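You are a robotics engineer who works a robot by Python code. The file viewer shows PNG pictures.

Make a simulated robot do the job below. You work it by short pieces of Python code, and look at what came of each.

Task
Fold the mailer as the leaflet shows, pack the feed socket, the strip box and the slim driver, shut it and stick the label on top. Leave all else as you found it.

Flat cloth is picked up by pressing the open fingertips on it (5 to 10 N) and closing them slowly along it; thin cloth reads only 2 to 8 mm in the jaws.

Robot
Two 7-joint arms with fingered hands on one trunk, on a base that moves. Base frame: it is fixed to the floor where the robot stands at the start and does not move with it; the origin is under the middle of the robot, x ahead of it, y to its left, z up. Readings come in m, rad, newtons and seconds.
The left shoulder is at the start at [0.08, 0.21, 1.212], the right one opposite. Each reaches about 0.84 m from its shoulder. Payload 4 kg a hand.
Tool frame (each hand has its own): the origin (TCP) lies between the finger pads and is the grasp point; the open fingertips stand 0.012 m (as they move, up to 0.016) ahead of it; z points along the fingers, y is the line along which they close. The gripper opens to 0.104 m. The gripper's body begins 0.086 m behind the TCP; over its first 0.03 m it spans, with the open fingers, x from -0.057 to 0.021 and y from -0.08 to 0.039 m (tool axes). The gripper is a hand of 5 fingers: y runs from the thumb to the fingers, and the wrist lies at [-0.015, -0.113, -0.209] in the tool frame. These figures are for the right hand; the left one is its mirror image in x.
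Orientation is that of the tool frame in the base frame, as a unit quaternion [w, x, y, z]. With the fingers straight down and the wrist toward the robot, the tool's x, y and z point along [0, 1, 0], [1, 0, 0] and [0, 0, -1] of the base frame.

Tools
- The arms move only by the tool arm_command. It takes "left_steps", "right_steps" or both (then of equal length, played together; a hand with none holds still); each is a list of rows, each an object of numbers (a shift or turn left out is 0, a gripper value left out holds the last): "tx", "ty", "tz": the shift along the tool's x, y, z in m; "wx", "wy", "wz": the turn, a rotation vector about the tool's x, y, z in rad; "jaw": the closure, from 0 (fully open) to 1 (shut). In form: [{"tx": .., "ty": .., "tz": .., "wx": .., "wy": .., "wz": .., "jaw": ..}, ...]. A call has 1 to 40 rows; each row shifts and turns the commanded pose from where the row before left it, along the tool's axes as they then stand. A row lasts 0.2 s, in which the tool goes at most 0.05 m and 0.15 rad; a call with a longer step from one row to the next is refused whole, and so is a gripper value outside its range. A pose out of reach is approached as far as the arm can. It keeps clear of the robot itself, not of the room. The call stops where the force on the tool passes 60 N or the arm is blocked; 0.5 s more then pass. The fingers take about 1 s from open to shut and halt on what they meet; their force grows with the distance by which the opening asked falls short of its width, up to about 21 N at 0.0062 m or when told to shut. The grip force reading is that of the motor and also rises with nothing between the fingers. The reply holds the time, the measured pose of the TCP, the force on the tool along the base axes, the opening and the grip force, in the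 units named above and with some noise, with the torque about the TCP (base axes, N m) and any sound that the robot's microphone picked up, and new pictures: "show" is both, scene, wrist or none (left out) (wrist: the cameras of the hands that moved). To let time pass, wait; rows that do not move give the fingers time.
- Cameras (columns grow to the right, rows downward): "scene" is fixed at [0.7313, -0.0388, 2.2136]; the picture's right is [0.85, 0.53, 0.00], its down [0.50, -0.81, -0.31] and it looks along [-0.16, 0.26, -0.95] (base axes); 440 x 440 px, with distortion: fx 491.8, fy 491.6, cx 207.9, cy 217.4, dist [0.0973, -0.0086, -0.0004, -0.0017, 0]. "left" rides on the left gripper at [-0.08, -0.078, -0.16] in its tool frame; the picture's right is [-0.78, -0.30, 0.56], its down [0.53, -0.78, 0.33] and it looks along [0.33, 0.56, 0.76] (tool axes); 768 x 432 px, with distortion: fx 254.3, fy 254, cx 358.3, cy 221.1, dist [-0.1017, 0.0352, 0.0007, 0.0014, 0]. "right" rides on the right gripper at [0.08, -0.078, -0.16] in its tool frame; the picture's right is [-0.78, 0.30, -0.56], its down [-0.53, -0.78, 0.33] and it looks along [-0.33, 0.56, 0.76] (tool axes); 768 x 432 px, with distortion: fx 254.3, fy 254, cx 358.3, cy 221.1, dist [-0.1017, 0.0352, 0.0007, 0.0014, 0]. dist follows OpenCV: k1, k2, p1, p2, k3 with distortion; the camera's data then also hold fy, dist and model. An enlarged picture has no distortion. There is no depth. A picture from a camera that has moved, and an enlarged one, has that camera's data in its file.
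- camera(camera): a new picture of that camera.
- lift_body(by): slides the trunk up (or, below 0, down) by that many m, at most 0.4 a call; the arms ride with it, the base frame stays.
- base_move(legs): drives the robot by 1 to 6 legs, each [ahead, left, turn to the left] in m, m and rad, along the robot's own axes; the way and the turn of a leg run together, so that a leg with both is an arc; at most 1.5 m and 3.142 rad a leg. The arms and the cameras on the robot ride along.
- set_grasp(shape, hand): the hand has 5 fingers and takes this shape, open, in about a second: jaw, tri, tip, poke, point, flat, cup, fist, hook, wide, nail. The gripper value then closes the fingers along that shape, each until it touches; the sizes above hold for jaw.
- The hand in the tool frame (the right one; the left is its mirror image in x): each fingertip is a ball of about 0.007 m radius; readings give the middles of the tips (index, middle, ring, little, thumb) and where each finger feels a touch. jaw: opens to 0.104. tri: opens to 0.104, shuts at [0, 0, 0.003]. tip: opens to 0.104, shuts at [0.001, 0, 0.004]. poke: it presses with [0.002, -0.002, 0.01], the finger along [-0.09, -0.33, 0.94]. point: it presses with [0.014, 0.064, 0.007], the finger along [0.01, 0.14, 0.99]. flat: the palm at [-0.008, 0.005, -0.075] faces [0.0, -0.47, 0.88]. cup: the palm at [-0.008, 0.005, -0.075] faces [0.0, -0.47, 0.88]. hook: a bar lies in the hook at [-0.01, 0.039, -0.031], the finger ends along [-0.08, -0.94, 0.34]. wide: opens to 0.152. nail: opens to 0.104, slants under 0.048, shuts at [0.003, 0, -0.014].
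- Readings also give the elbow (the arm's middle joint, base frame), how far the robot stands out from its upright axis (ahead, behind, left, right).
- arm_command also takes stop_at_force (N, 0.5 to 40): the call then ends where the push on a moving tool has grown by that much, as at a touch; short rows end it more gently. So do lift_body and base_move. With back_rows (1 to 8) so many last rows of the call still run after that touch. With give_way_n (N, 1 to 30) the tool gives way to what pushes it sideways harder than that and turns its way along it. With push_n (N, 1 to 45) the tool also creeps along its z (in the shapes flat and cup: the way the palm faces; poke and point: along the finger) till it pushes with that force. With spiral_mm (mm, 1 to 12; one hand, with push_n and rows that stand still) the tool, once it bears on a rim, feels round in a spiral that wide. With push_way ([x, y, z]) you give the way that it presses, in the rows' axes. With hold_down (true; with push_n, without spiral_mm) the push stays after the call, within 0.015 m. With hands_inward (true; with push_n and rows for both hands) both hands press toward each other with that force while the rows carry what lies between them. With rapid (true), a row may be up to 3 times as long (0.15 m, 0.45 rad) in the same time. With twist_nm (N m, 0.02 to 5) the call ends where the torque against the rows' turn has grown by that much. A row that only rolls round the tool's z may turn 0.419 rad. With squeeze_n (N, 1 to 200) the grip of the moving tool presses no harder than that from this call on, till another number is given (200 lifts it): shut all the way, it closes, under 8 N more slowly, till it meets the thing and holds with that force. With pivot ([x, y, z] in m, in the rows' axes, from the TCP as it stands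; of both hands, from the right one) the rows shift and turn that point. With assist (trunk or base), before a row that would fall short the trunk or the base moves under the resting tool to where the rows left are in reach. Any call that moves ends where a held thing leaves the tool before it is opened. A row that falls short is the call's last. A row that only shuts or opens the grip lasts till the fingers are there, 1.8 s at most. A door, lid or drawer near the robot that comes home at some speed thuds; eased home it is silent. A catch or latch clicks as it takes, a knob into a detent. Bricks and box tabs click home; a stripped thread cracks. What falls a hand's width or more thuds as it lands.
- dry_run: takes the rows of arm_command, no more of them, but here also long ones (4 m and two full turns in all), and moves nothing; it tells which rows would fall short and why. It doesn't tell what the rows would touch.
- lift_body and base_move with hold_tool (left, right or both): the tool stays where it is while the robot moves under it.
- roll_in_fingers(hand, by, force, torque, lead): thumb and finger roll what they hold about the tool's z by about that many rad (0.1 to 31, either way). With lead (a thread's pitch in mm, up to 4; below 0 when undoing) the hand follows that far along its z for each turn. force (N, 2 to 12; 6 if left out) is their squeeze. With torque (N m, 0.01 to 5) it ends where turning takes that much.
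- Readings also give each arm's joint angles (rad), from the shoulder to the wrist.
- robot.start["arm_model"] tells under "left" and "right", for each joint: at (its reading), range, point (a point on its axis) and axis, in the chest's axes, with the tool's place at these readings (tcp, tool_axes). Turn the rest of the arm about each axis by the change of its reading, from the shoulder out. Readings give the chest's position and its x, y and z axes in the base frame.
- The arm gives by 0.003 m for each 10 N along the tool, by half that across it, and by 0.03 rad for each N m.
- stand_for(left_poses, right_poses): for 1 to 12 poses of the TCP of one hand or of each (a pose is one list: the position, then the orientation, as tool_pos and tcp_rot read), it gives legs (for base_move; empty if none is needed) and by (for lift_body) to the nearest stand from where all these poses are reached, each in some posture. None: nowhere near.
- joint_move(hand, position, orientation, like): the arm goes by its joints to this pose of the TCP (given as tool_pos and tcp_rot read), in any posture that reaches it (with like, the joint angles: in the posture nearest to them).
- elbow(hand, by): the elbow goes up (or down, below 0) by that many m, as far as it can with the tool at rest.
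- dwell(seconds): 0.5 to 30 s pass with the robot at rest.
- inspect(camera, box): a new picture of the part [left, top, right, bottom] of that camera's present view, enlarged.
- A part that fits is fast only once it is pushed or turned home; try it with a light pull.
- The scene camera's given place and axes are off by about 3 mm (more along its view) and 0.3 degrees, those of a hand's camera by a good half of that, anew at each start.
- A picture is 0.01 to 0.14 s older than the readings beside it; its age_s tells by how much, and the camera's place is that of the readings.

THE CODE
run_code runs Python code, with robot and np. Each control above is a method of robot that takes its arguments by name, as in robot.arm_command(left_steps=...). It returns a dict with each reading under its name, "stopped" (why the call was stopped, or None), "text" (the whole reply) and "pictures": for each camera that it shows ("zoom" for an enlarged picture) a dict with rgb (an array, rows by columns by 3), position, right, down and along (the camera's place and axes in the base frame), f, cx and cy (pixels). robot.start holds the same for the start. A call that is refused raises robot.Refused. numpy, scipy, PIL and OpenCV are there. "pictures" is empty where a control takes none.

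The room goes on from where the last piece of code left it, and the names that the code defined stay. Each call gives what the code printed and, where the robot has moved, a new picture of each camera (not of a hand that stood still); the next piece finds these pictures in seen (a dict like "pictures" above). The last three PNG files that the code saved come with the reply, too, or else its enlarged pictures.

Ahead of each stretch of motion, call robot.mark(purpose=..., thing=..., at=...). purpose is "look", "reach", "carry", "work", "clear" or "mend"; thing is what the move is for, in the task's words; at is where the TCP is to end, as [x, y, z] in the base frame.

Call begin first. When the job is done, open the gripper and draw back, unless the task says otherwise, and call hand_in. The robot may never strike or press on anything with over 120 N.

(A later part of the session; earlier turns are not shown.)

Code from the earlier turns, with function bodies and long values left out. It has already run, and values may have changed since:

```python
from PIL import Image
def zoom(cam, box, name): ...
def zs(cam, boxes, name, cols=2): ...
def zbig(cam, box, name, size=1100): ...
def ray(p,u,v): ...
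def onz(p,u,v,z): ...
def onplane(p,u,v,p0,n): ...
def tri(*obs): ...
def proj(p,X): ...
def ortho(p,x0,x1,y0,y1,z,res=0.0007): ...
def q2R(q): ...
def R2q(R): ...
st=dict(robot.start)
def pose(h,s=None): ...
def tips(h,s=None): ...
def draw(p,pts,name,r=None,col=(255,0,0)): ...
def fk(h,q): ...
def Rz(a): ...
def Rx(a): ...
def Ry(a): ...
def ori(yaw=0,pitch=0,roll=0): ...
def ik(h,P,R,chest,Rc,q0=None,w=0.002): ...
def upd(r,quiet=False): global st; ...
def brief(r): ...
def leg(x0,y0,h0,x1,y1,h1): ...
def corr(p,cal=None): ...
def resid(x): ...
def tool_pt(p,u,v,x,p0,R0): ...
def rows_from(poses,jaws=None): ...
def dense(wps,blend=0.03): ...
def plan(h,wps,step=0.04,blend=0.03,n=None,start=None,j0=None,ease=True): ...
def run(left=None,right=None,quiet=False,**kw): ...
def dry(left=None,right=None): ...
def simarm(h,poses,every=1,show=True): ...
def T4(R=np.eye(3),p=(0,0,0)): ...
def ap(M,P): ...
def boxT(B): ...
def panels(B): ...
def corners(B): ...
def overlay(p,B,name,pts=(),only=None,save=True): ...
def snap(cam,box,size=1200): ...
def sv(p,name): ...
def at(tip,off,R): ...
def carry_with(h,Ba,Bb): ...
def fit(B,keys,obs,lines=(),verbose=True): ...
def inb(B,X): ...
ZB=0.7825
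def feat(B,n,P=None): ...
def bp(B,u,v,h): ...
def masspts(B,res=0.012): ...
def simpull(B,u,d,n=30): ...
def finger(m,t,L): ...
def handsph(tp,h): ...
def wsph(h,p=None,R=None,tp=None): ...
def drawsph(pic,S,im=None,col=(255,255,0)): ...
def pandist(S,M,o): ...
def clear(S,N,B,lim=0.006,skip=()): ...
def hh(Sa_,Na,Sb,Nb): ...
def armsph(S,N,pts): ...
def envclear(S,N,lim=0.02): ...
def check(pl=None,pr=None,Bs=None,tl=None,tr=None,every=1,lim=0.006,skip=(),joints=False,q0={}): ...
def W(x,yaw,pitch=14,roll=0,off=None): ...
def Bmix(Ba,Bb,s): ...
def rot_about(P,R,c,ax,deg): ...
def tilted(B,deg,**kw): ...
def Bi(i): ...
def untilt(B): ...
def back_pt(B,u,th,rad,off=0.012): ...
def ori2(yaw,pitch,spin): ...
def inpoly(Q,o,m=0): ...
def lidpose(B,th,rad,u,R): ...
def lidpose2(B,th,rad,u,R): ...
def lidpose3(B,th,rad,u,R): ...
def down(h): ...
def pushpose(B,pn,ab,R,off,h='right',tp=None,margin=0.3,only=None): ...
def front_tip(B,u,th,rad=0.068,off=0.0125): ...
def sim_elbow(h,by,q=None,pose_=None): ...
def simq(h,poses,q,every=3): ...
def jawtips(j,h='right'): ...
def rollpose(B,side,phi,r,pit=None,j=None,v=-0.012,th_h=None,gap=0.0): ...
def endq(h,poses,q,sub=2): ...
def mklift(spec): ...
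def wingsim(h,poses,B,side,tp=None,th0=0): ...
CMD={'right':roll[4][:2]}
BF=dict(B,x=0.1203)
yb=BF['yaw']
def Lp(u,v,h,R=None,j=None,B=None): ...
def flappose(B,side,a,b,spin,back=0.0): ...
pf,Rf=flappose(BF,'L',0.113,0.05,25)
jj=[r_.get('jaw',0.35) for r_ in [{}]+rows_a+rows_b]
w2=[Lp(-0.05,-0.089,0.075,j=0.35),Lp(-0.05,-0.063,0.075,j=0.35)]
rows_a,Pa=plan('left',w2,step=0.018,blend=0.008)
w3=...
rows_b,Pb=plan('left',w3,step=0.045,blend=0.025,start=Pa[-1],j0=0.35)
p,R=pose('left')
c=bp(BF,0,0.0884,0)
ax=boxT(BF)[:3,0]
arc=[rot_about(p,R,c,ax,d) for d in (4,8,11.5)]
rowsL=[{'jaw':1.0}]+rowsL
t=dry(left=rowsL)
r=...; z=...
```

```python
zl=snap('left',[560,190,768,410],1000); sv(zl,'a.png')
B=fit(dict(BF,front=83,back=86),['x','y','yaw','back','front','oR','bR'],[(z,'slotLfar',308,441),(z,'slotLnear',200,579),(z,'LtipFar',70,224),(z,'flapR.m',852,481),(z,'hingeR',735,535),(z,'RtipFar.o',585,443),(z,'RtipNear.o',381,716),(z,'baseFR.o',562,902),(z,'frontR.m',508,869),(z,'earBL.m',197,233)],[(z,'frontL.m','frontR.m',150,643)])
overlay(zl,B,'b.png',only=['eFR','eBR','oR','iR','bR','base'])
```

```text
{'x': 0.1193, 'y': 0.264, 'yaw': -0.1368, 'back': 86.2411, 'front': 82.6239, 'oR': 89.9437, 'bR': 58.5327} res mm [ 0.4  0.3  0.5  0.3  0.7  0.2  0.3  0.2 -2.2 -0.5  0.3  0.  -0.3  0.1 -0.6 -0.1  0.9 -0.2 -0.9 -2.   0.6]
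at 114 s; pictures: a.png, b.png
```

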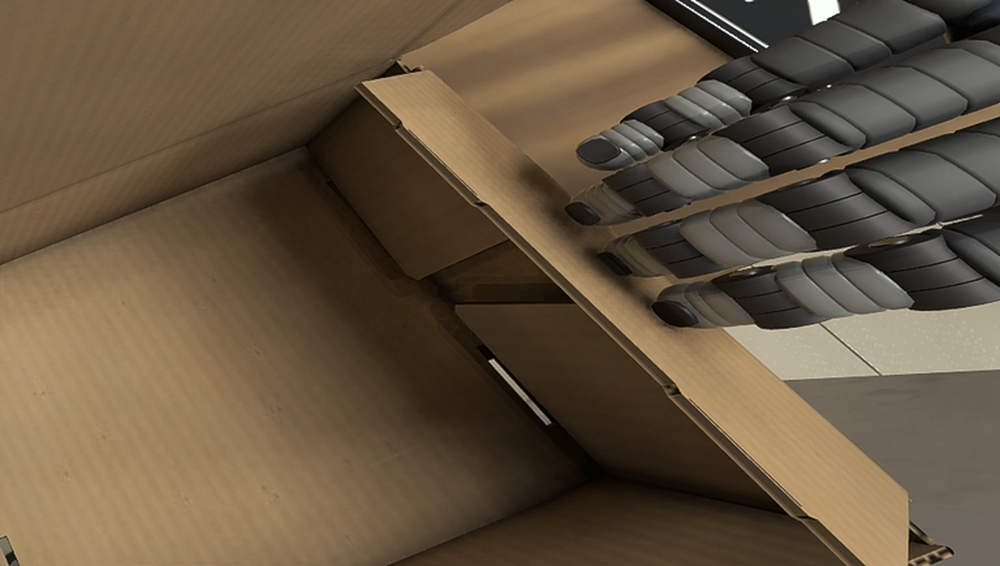

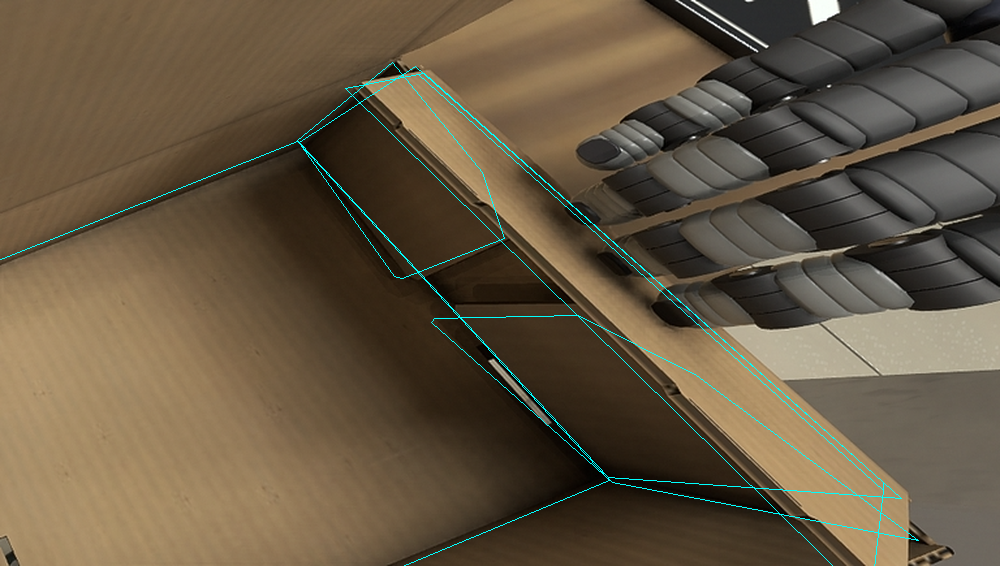

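```python
BF=dict(B,eFR=100,eBR=95); yb=BF['yaw']
def rollpose2(B,side,phi,r,th_h=None,pit=None,j=None,v=-0.010,gap=0.0,top=0.134,off=0.0115):
    sg=1 if side=='R' else -1; h='right' if side=='R' else 'left'
    a=np.radians(phi); b=np.radians(min(phi,90)); c=np.array([top,0.089])+0.0075*np.array([-np.sin(b),np.cos(b)])
    f=c+r*np.array([-np.sin(a),np.cos(a)])+off*np.array([np.cos(a),np.sin(a)])
    if th_h is not None:
        t=np.array([0.143+gap,th_h]); d=f-t; pit=np.degrees(np.arctan2(d[1],-d[0])); j=np.clip((0.119-np.linalg.norm(d))/0.104,0,1)
    R=ori(sg*90+B['yaw'],pit); tp=jawtips(j,h)
    return at(bp(B,sg*f[0],v,f[1]),[0,tp[1,1],tp[1,2]],R),R,float(j),pit
sp=[dict(phi=76,r=0.042,pit=31,j=0.43),dict(phi=93,r=0.043,th_h=0.064,gap=0.003),dict(phi=115,r=0.045,th_h=0.055,gap=0.001),dict(phi=140,r=0.046,th_h=0.047)]
roll=[]
for a in sp:
    p,R,j,pit=rollpose2(BF,'R',**a); roll.append((p,R,j)); print(a['phi'],p.round(3),round(j,2),round(pit,1))
rows3,P3=plan('right',roll,step=0.012,blend=0.005)
print([round(r_.get('jaw',-1),2) for r_ in rows3])
t=dry(right=rows3)
if 'every row' in t:
    robot.mark(purpose='work',thing='right side wall of the mailer (roll inner panel down)',at=[float(x) for x in roll[-1][0]])
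    r=run(right=rows3,stop_at_force=11)
    print(inb(BF,tips('right')).round(3))
    z=snap('scene',[60,140,190,270],1000); zl=snap('left',[530,170,768,410],1000)
    sv(z,'a.png'); sv(zl,'b.png')
```

```text
76 [0.241 0.254 0.879] 0.43 31
93 [0.235 0.254 0.867] 0.45 28.5
115 [0.233 0.254 0.854] 0.49 21.9
140 [0.235 0.254 0.841] 0.6 14.5
[0.43, 0.43, 0.45, 0.46, 0.47, 0.48, 0.49, 0.52, 0.55, 0.57, 0.59, 0.6]
every row is in reach
t=117.2 stopped=None
  l p=[-0.0501, 0.3685, 0.9807] F=[-0.7, 0.5, -0.8] w=0.0003 g=8.1 elbow=[0.0013, 0.0306, 1.0698]
  r p=[0.2344, 0.2548, 0.8439] F=[3.2, 0.7, 6.3] w=0.0434 g=4.9 elbow=[0.3352, -0.025, 1.055]
  > left_touch: [[-0.0064, -0.0003, 0.0035], [0.0102, -0.0022, 0.0041], [0.0263, -0.0043, 0.0011], -, [0.0008, -0.0046, 0.0028]]
  > right_touch: [[0.0063, 0.0236, 0.0058], -, -, -, [0.0004, -0.0214, 0.0046]]
  > right joints allow a turn about the tool's z of: [4.538, -1.571]
[[ 0.088 -0.015  0.065]
 [ 0.085  0.002  0.066]
 [ 0.089  0.018  0.069]
 [ 0.093  0.034  0.08 ]
 [ 0.14  -0.01   0.052]]
at 117 s; pictures: scene, right, a.png, b.png
```

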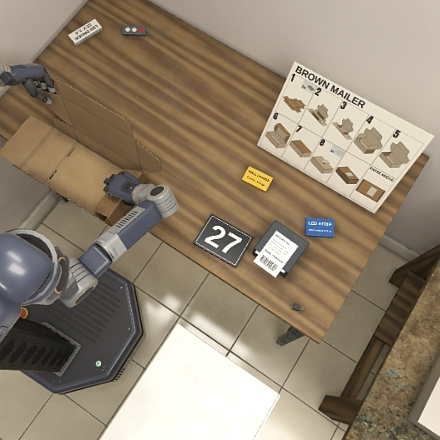

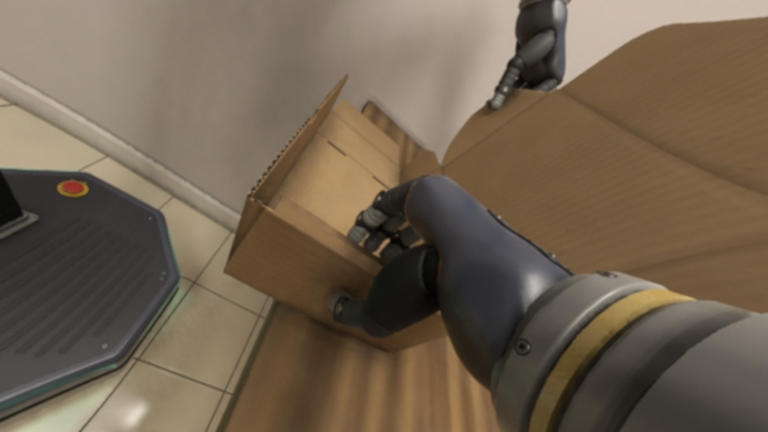

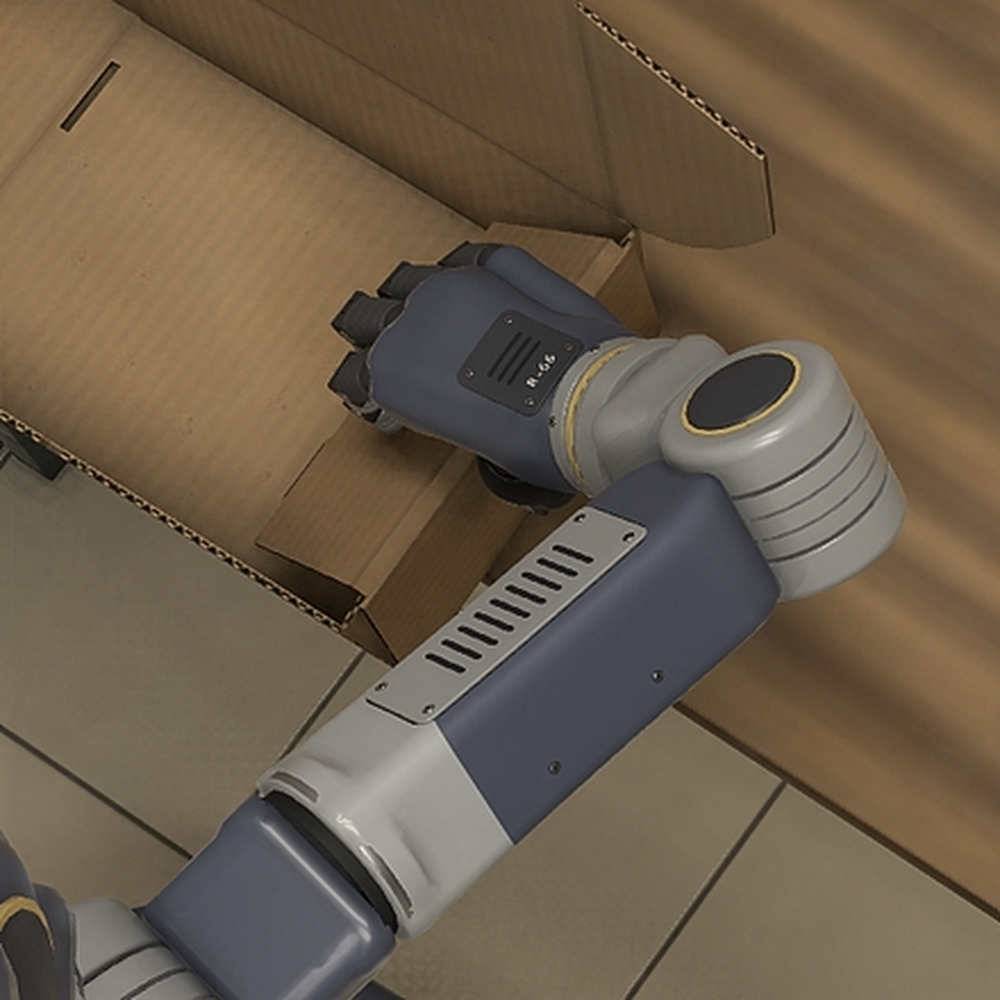

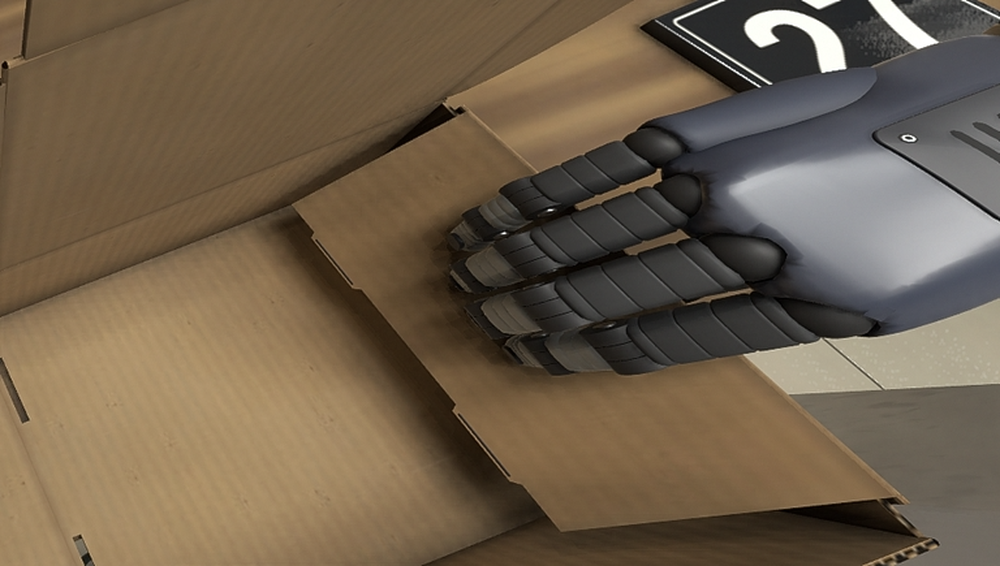

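```python
B=fit(dict(BF,oR=90,bR=90,iR=45),['x','y','yaw','back','front','oR','iR'],[(z,'slotLfar',90,97),(z,'flapR.m',764,157),(z,'RtipFar.o',490,223),(z,'RtipNear.o',256,545),(z,'frontR.m',338,630),(z,'RshNear.o',362,607),(z,'RshFar.o',635,233),(zl,'RtipFar.o',293,207),(zl,'RtipNear.o',560,531)],[(z,'frontL.m','frontR.m',10,416)])
overlay(z,B,'a.png',pts=tips('right'))
zr=snap('right',[200,160,440,360],1000); overlay(zr,B,'b.png',only=['oR','bR','iR'])
```

```text
{'x': 0.1192, 'y': 0.2638, 'yaw': -0.572, 'back': 86.9249, 'front': 84.2945, 'oR': 89.5818, 'iR': 44.5937} res mm [-0.3 -0.4  0.2  0.1  2.4  0.1 -0.4  0.   0.6 -0.6  1.6  0.7 -0.2  4.4 -2.1 -0.1 -1.2  1.3  1.1]
at 117 s; pictures: a.png, b.png
```

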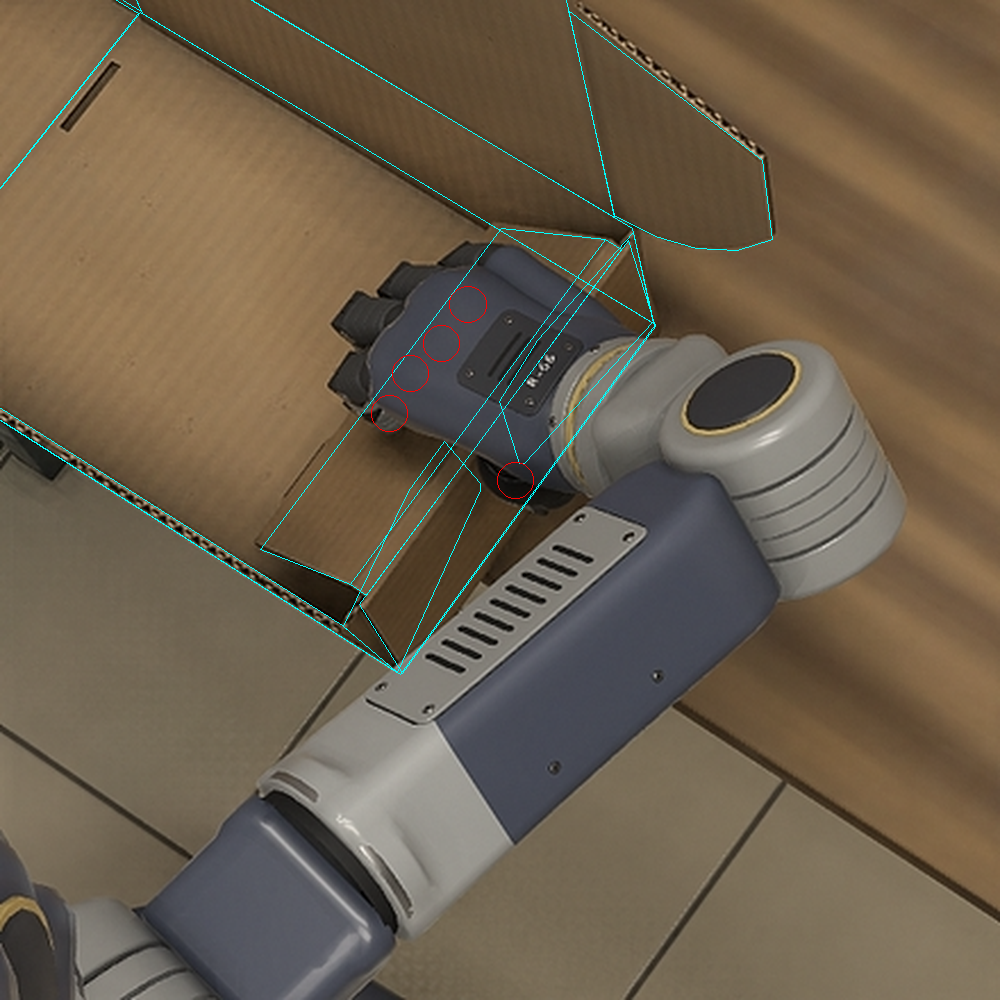

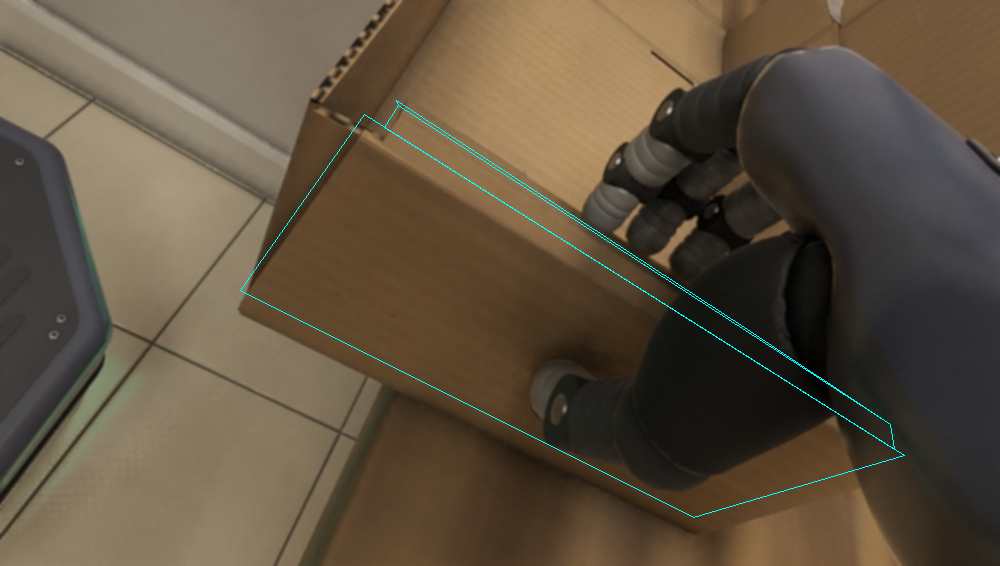

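```python
CMD['right']=roll[-1][:2]; BF=dict(B)
sp=[dict(phi=158,r=0.047,th_h=0.042,gap=-0.001),dict(phi=172,r=0.048,th_h=0.038,gap=-0.001)]
roll2=[]
for a in sp:
    p,R,j,pit=rollpose2(BF,'R',**a,top=0.133,off=0.0105); roll2.append((p,R,j)); print(a['phi'],inb(BF,p).round(3),round(j,2),round(pit,1))
Rf_=ori(90+BF['yaw'],8); pfin=bp(BF,0.1295,-0.010,0.042)
roll2.append((pfin,Rf_,0.9))
rows4,P4=plan('right',roll2,step=0.008,blend=0.004,start=CMD['right'])
rows4=rows4+[{'jaw':1.0}]
print([round(r_.get('jaw',-1),2) for r_ in rows4])
t=dry(right=rows4)
if 'every row' in t:
    r=run(right=rows4,stop_at_force=14); CMD['right']=(pfin,Rf_)
    print(r['text'])
    print(inb(BF,tips('right')).round(3))
    z=snap('scene',[60,140,190,270],1000); zl=snap('left',[530,170,768,410],1000)
    sv(z,'a.png'); sv(zl,'b.png')
```

```text
158 [ 0.12 -0.01  0.05] 0.72 9.5
172 [ 0.125 -0.01   0.044] 0.82 8.4
[0.61, 0.64, 0.67, 0.7, 0.74, 0.85, 0.9, 1.0]
every row is in reach
t=119.4 stopped=stopped in row 8 (right hand): the force on the tool changed by as much as was asked; the commanded pose now lies on the row's line, as far along as the tool got
  l p=[-0.0498, 0.3683, 0.9809] F=[-0.7, -0.3, 0.9] w=0.0003 g=7.7 elbow=[0.0013, 0.0306, 1.0698]
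  r p=[0.2408, 0.2555, 0.8329] F=[0.8, 0.9, 1.0] w=0.0393 g=8.3 elbow=[0.3394, -0.0267, 1.0555]
  > left_touch: [[-0.0068, 0.0001, 0.0035], [0.01, -0.0034, 0.0039], [0.0272, -0.0049, -0.0003], -, [0.0001, -0.0042, 0.0031]]
  > right_touch: [[0.0066, 0.0219, 0.0059], [-0.0106, 0.0228, 0.0065], [-0.0284, 0.0206, 0.0024], -, [0.0005, -0.0188, 0.0044]]
  > right joints allow a turn about the tool's z of: [4.363, -1.745]
  > stopped in row 8 (right hand): the force on the tool changed by as much as was asked; the commanded pose now lies on the row's line, as far along as the tool got
clock: 119.4
left_tool_pos: [-0.0498, 0.3683, 0.9809]
left_tcp_rot: [0.213, 0.006, 0.977, -0.028]
left_wrist_force: [-0.7, -0.3, 0.9]
left_wrist_torque: [0.03, 0.02, -0.02]
left_gripper_width: 0.0003
left_gripper_force: 7.7
left_shape: jaw
left_fingertips: [[-0.007, 0.0043, 0.0031], [0.0104, 0.0029, 0.0041], [0.0275, -0.0005, -0.0003], [0.0427, 0.002, -0.012], [-0.0013, -0.0099, 0.0037]]
left_touch: [[-0.0068, 0.0001, 0.0035], [0.01, -0.0034, 0.0039], [0.0272, -0.0049, -0.0003], -, [0.0001, -0.0042, 0.0031]]
left_joint angles: [-0.408, 0.391, 0.909, 1.618, 0.314, -1.504, -0.358]
left_elbow: [0.0013, 0.0306, 1.0698]
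right_tool_pos: [0.2408, 0.2555, 0.8329]
right_tcp_rot: [-0.054, -0.704, 0.706, 0.06]
right_wrist_force: [0.8, 0.9, 1.0]
right_wrist_torque: [0.03, 0.06, 0.0]
right_gripper_width: 0.0393
right_gripper_force: 8.3
right_shape: jaw
right_fingertips: [[0.0064, 0.0267, 0.0042], [-0.0108, 0.028, 0.0048], [-0.0266, 0.027, -0.0008], [-0.0434, 0.0247, -0.0126], [0.0003, -0.0251, 0.0023]]
right_touch: [[0.0066, 0.0219, 0.0059], [-0.0106, 0.0228, 0.0065], [-0.0284, 0.0206, 0.0024], -, [0.0005, -0.0188, 0.0044]]
right_joint angles: [-0.492, 0.176, 0.677, 1.264, 0.684, -1.552, -1.801]
right_elbow: [0.3394, -0.0267, 1.0555]
right joints allow a turn about the tool's z of: [4.363, -1.745]
trunk travel left (down, up): [-0.727, 0.113]
robot x, y, heading: [0.1594, -0.1352, 1.582]
stands out: [0.556, 0.27, 0.367, 0.297]
chest position: [0.1585, -0.135, 1.3516]
chest axes: [[-0.0076, 1.0, -0.0021], [-1.0, -0.0076, -0.0001], [-0.0001, 0.0021, 1.0]]
stopped in row 8 (right hand): the force on the tool changed by as much as was asked; the commanded pose now lies on the row's line, as far along as the tool got
[[ 0.095 -0.014  0.05 ]
 [ 0.093  0.004  0.05 ]
 [ 0.095  0.019  0.056]
 [ 0.099  0.036  0.067]
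 [ 0.146 -0.007  0.044]]
at 119 s; pictures: scene, right, a.png, b.png
```

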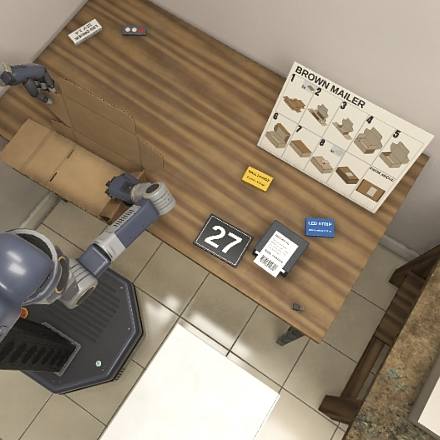

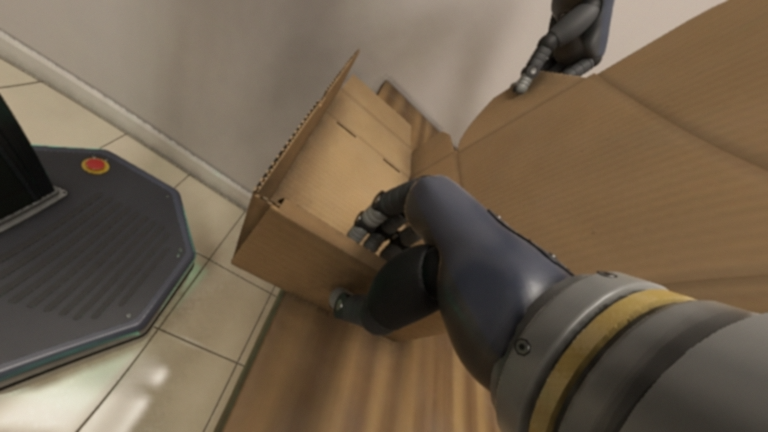

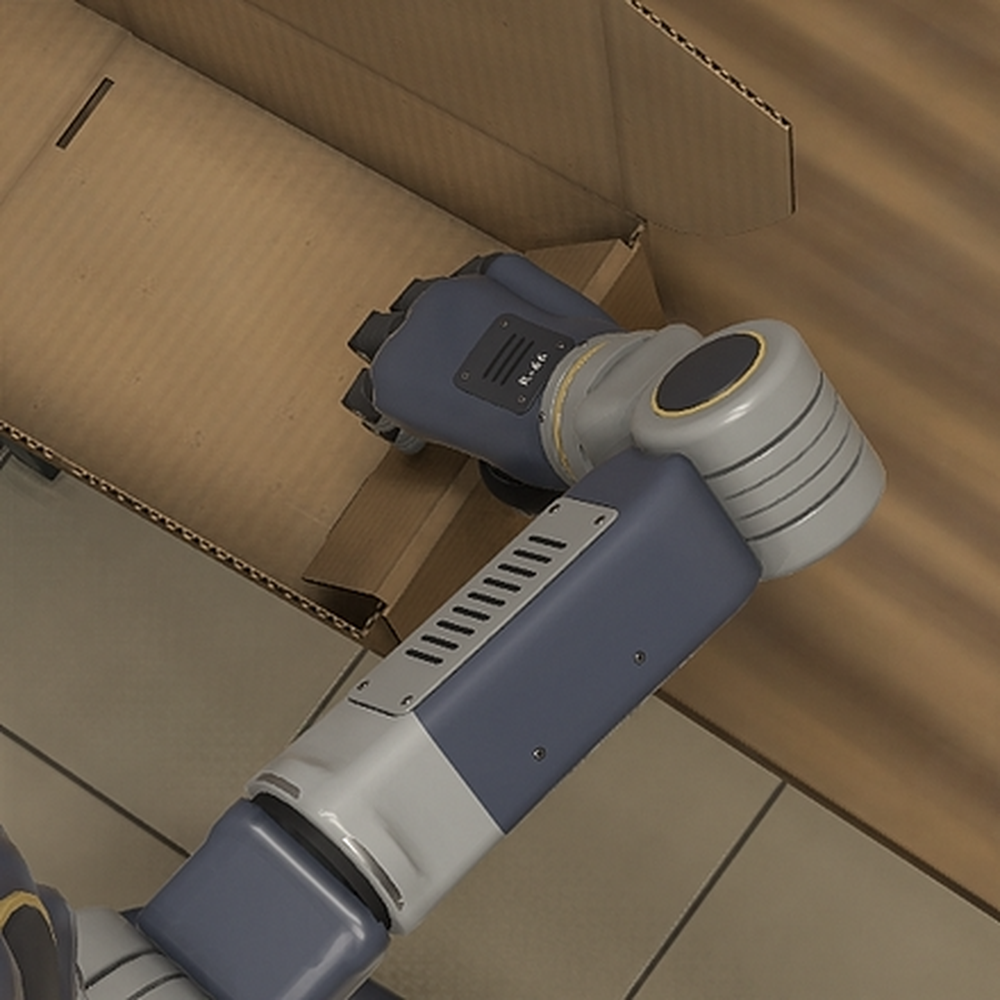

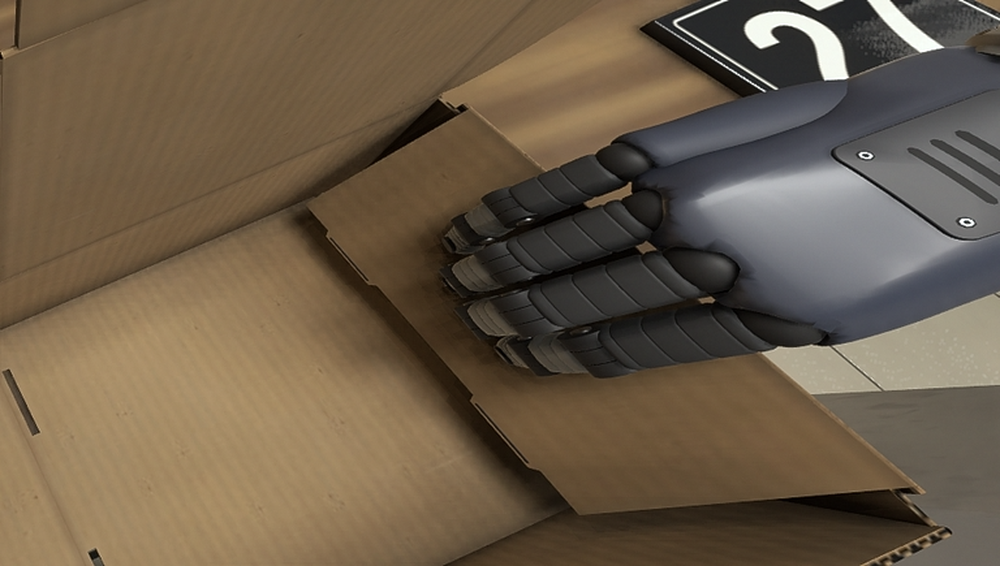

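```python
z=snap('scene',[0,80,200,280],1200)
z2=snap('scene',[95,205,125,235],800)
zr=snap('right',[215,160,325,270],900)
sv(z,'a.png');sv(z2,'b.png');sv(zr,'c.png')
```

```text
at 120 s; pictures: a.png, b.png, c.png
```

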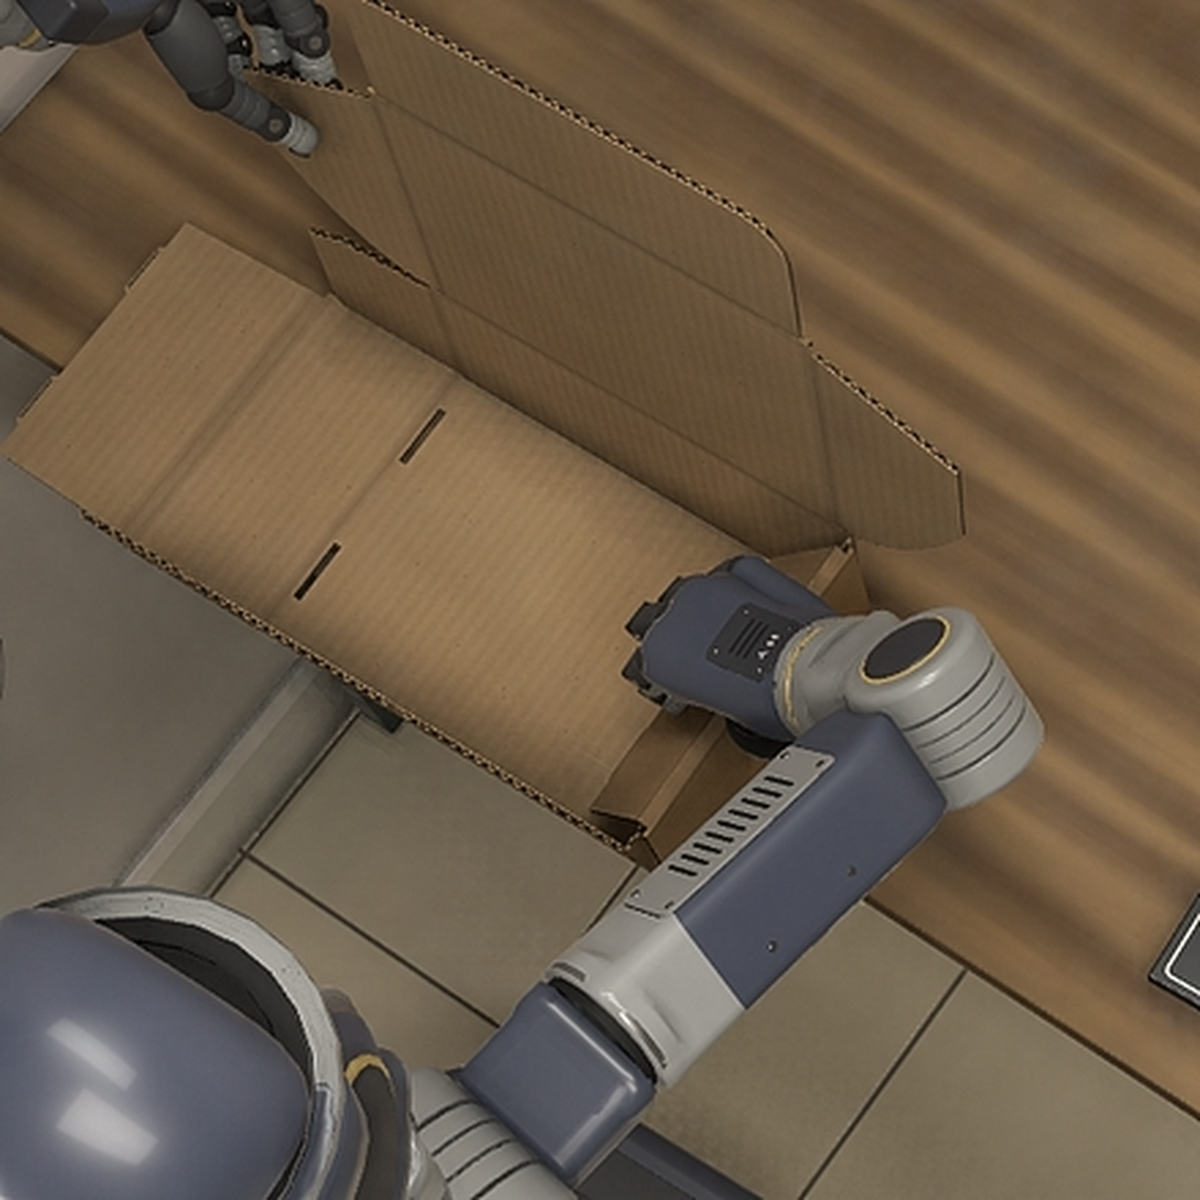

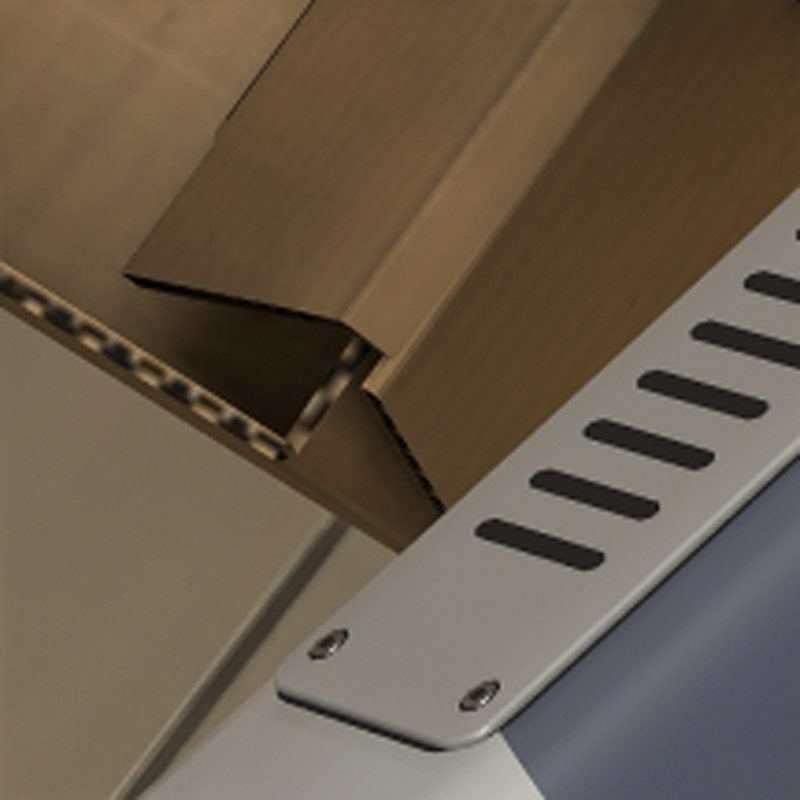

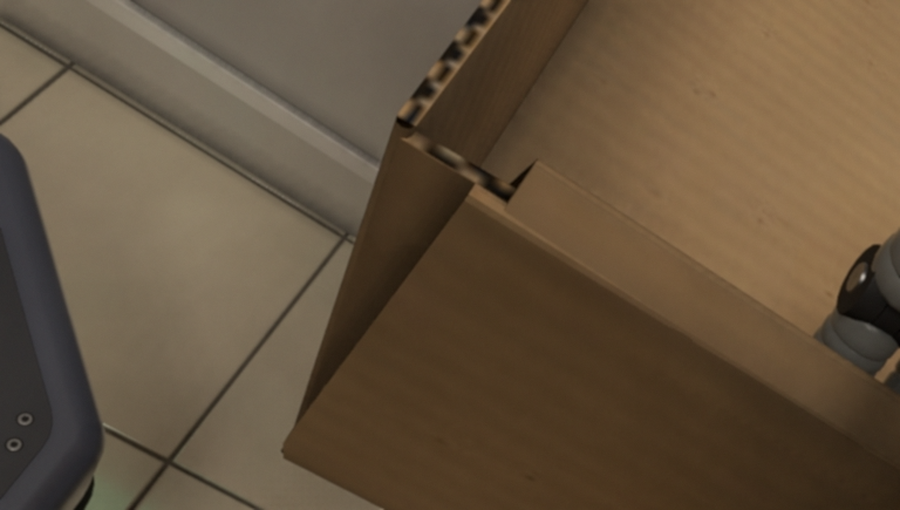

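```python
B=fit(dict(BF,oR=88,bR=80,iR=65,z=ZB),['x','y','z','yaw','tilt','back','front','oR','bR','iR'],[(z,'slotLfar',423,436),(z,'slotLnear',318,572),(z,'LtipFar',189,223),(z,'LtipNear',2,452),(z,'flapR.m',958,472),(z,'earBL.m',312,231),(z,'earFL.m',84,514),(z2,'RtipNear.o',124,274),(z2,'frontR.m',285,455),(z2,'RshNear.o',372,397),(z2,'RiNear.o',345,321),(z,'RshFar.o',855,547),(zl,'RtipFar.o',307,204),(zl,'RtipNear.o',579,514),(zr,'frontR.m',405,122),(zr,'RshNear.o',468,196),(zr,'baseFR.o',284,457),(zr,'RiNear.o',538,161)])
overlay(z,B,'a.png',pts=tips('right')); overlay(zr,B,'b.png',only=['oR','bR','iR','front','eFR'])
print(inb(B,tips('right')).round(4), inb(B,pose('right')[0]).round(4))
for n in('RshNear','RiNear','RtipNear'): print(n,inb(B,feat(B,n)).round(4))
```

```text
{'x': 0.1248, 'y': 0.2633, 'z': 0.7875, 'yaw': 0.2231, 'tilt': 0.2729, 'back': 86.3859, 'front': 84.9985, 'oR': 89.2115, 'bR': 137.0871, 'iR': 7.6873} res mm [ 0.7 -0.   0.6  0.4 -0.3  0.1 -1.3  1.7  1.4  1.  -0.7 -1.8 -0.6 -0.9 -0.2 -0.   2.2 -0.4  2.6 -0.3  0.2 -0.   0.9  0.3 -0.3 -2.5 -2.6 -1.4 -0.6 -1.9 -0.1
 -2.7 -1.6 -4.4 -1.3 -1.3]
[[ 0.0889 -0.0142  0.0456]
 [ 0.0877  0.003   0.0453]
 [ 0.0897  0.0188  0.0507]
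 [ 0.094   0.0355  0.062 ]
 [ 0.1404 -0.0085  0.0392]] [ 0.116  -0.008   0.0455]
RshNear [ 0.1332 -0.0875  0.089 ]
RiNear [ 0.128  -0.083   0.0836]
RtipNear [ 0.0792 -0.081   0.0164]
at 120 s; pictures: a.png, b.png
```

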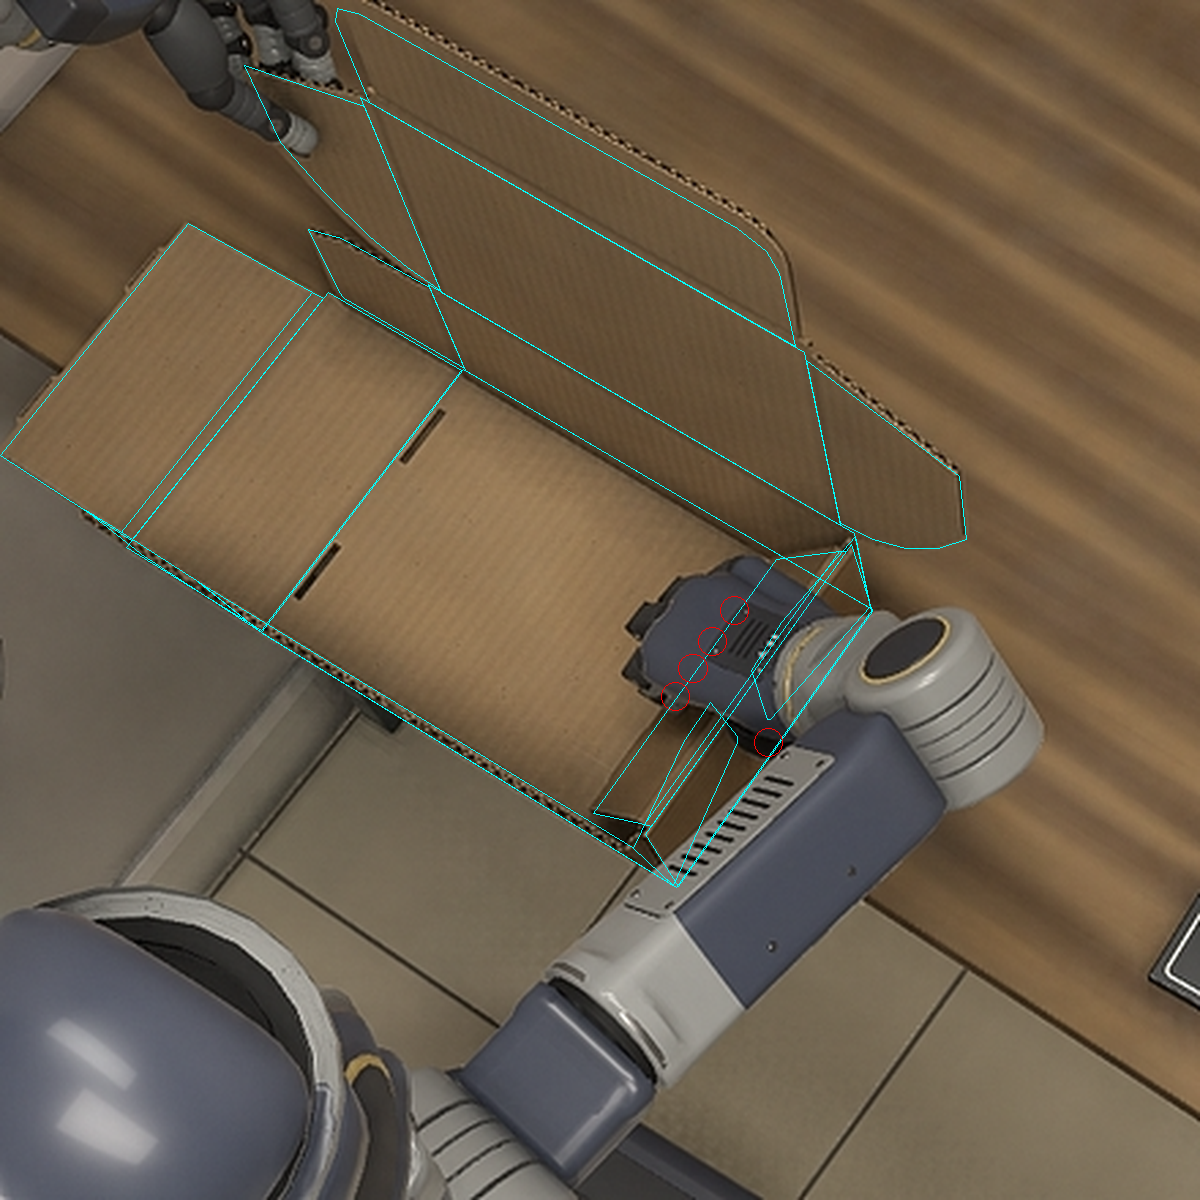

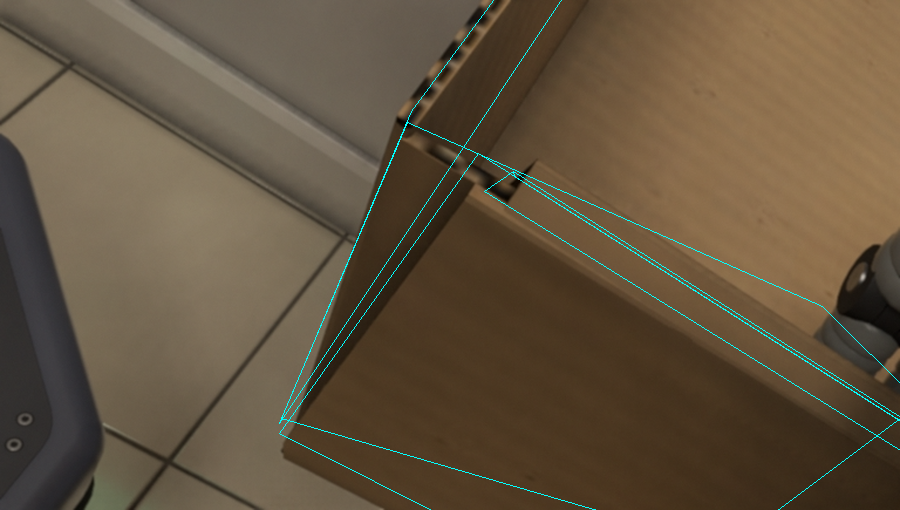

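```python
p,R=pose('right'); d=R.T@np.array([0.012,0,-0.004])
rows=[dict(tx=float(d[0]*f),ty=float(d[1]*f),tz=float(d[2]*f),jaw=j) for f,j in ((0.2,0.7),(0.3,0.78),(0.3,0.86),(0.2,0.93))]+[{'jaw':1.0},{},{}]
r=run(right=rows,squeeze_n=200)
print([l for l in r['text'].split('\n') if 'sound' in l or 'click' in l or 'heard' in l], [k for k in r if k not in st])
print(inb(BF,tips('right')).round(3))
z=snap('scene',[60,140,190,270],1000); zl=snap('left',[530,170,768,410],1000)
sv(z,'a.png'); sv(zl,'b.png')
```

```text
t=122.1 stopped=None
  l p=[-0.0486, 0.3695, 0.9803] F=[3.1, 0.0, -0.8] w=0.0003 g=7.9 elbow=[0.0005, 0.0295, 1.0694]
  r p=[0.2514, 0.2553, 0.832] F=[-3.0, -0.5, 4.1] w=0.0312 g=21.2 elbow=[0.3384, -0.0247, 1.0534]
  > left_mean force: [2.79, -0.47, -1.79]
  > left_touch: [[-0.0071, -0.0001, 0.0035], [0.009, -0.0031, 0.0044], [0.0265, -0.0054, 0.0007], -, [-0.0001, -0.0044, 0.0025]]
  > right_mean force: [-3.13, -0.47, 3.93]
  > right_touch: [[0.0055, 0.0204, 0.007], [-0.0125, 0.0215, 0.0058], [-0.0282, 0.0203, 0.0016], [-0.0434, 0.016, -0.0104], [0.0008, -0.0148, 0.0029]]
  > right joints allow a turn about the tool's z of: [4.363, -1.571]
[] []
[[ 0.107 -0.014  0.05 ]
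 [ 0.106  0.003  0.05 ]
 [ 0.107  0.021  0.054]
 [ 0.113  0.035  0.065]
 [ 0.15  -0.008  0.044]]
at 122 s; pictures: scene, right, a.png, b.png
```

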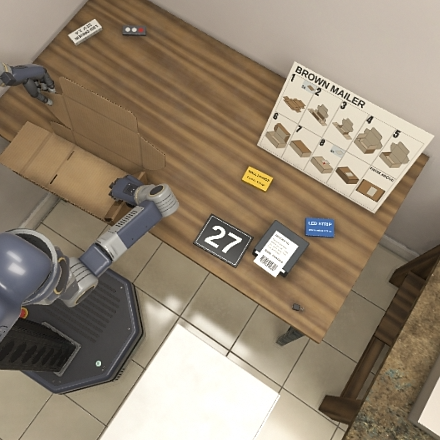

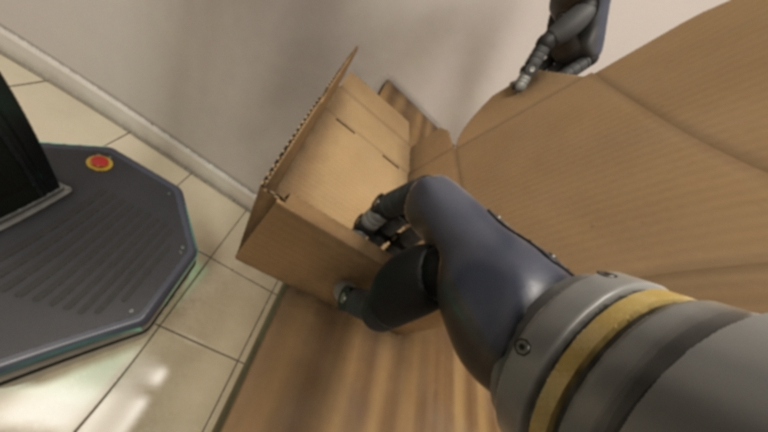

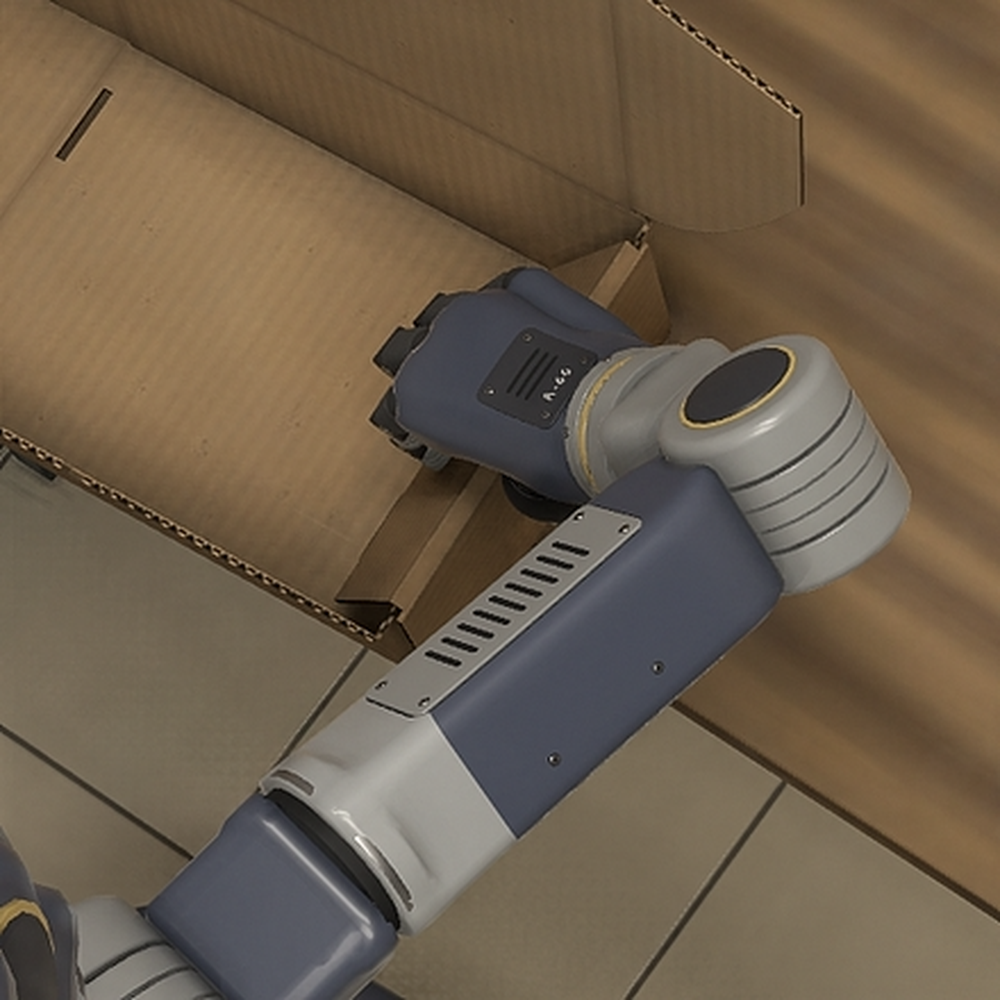

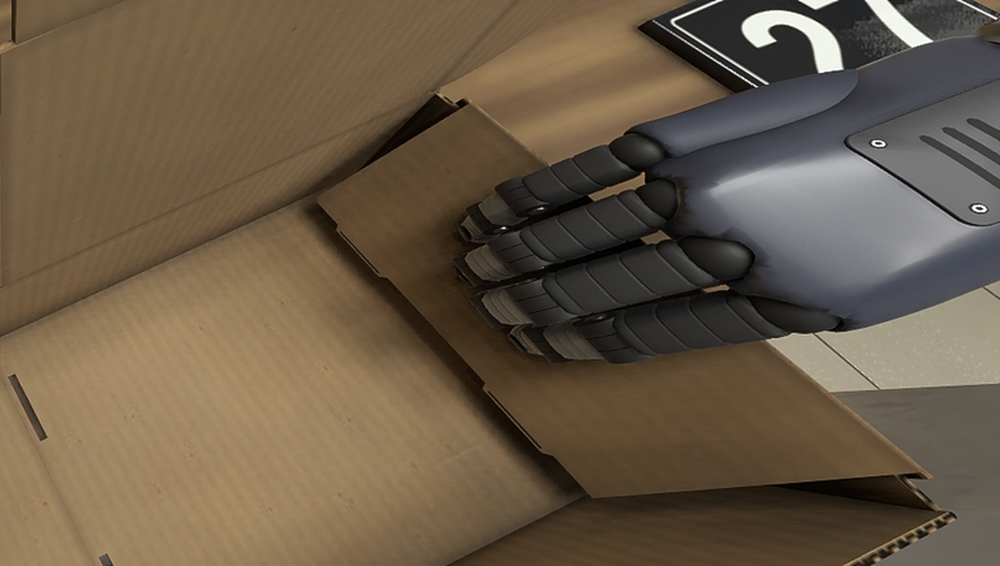

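```python
zl2=snap('left',[630,245,690,305],800)
zl3=snap('left',[668,260,768,320],1000)
zr=snap('right',[235,165,325,245],900)
z2=snap('scene',[98,208,122,232],800)
sv(zl2,'a.png');sv(zl3,'b.png')
Image.fromarray(np.hstack([np.array(Image.fromarray(zr['rgb']).resize((900,800))),z2['rgb']])).save('c.png')
print(r['text'][-600:])
```

```text
.0182, 0.0025]]
right_touch: [[0.0055, 0.0204, 0.007], [-0.0125, 0.0215, 0.0058], [-0.0282, 0.0203, 0.0016], [-0.0434, 0.016, -0.0104], [0.0008, -0.0148, 0.0029]]
right_joint angles: [-0.459, 0.185, 0.686, 1.246, 0.672, -1.576, -1.84]
right_elbow: [0.3384, -0.0247, 1.0534]
right joints allow a turn about the tool's z of: [4.363, -1.571]
trunk travel left (down, up): [-0.727, 0.113]
robot x, y, heading: [0.1593, -0.1353, 1.582]
stands out: [0.555, 0.27, 0.366, 0.296]
chest position: [0.1582, -0.1354, 1.3517]
chest axes: [[-0.0078, 1.0, -0.0018], [-1.0, -0.0078, -0.0003], [-0.0003, 0.0018, 1.0]]
at 122 s; pictures: a.png, b.png, c.png
```

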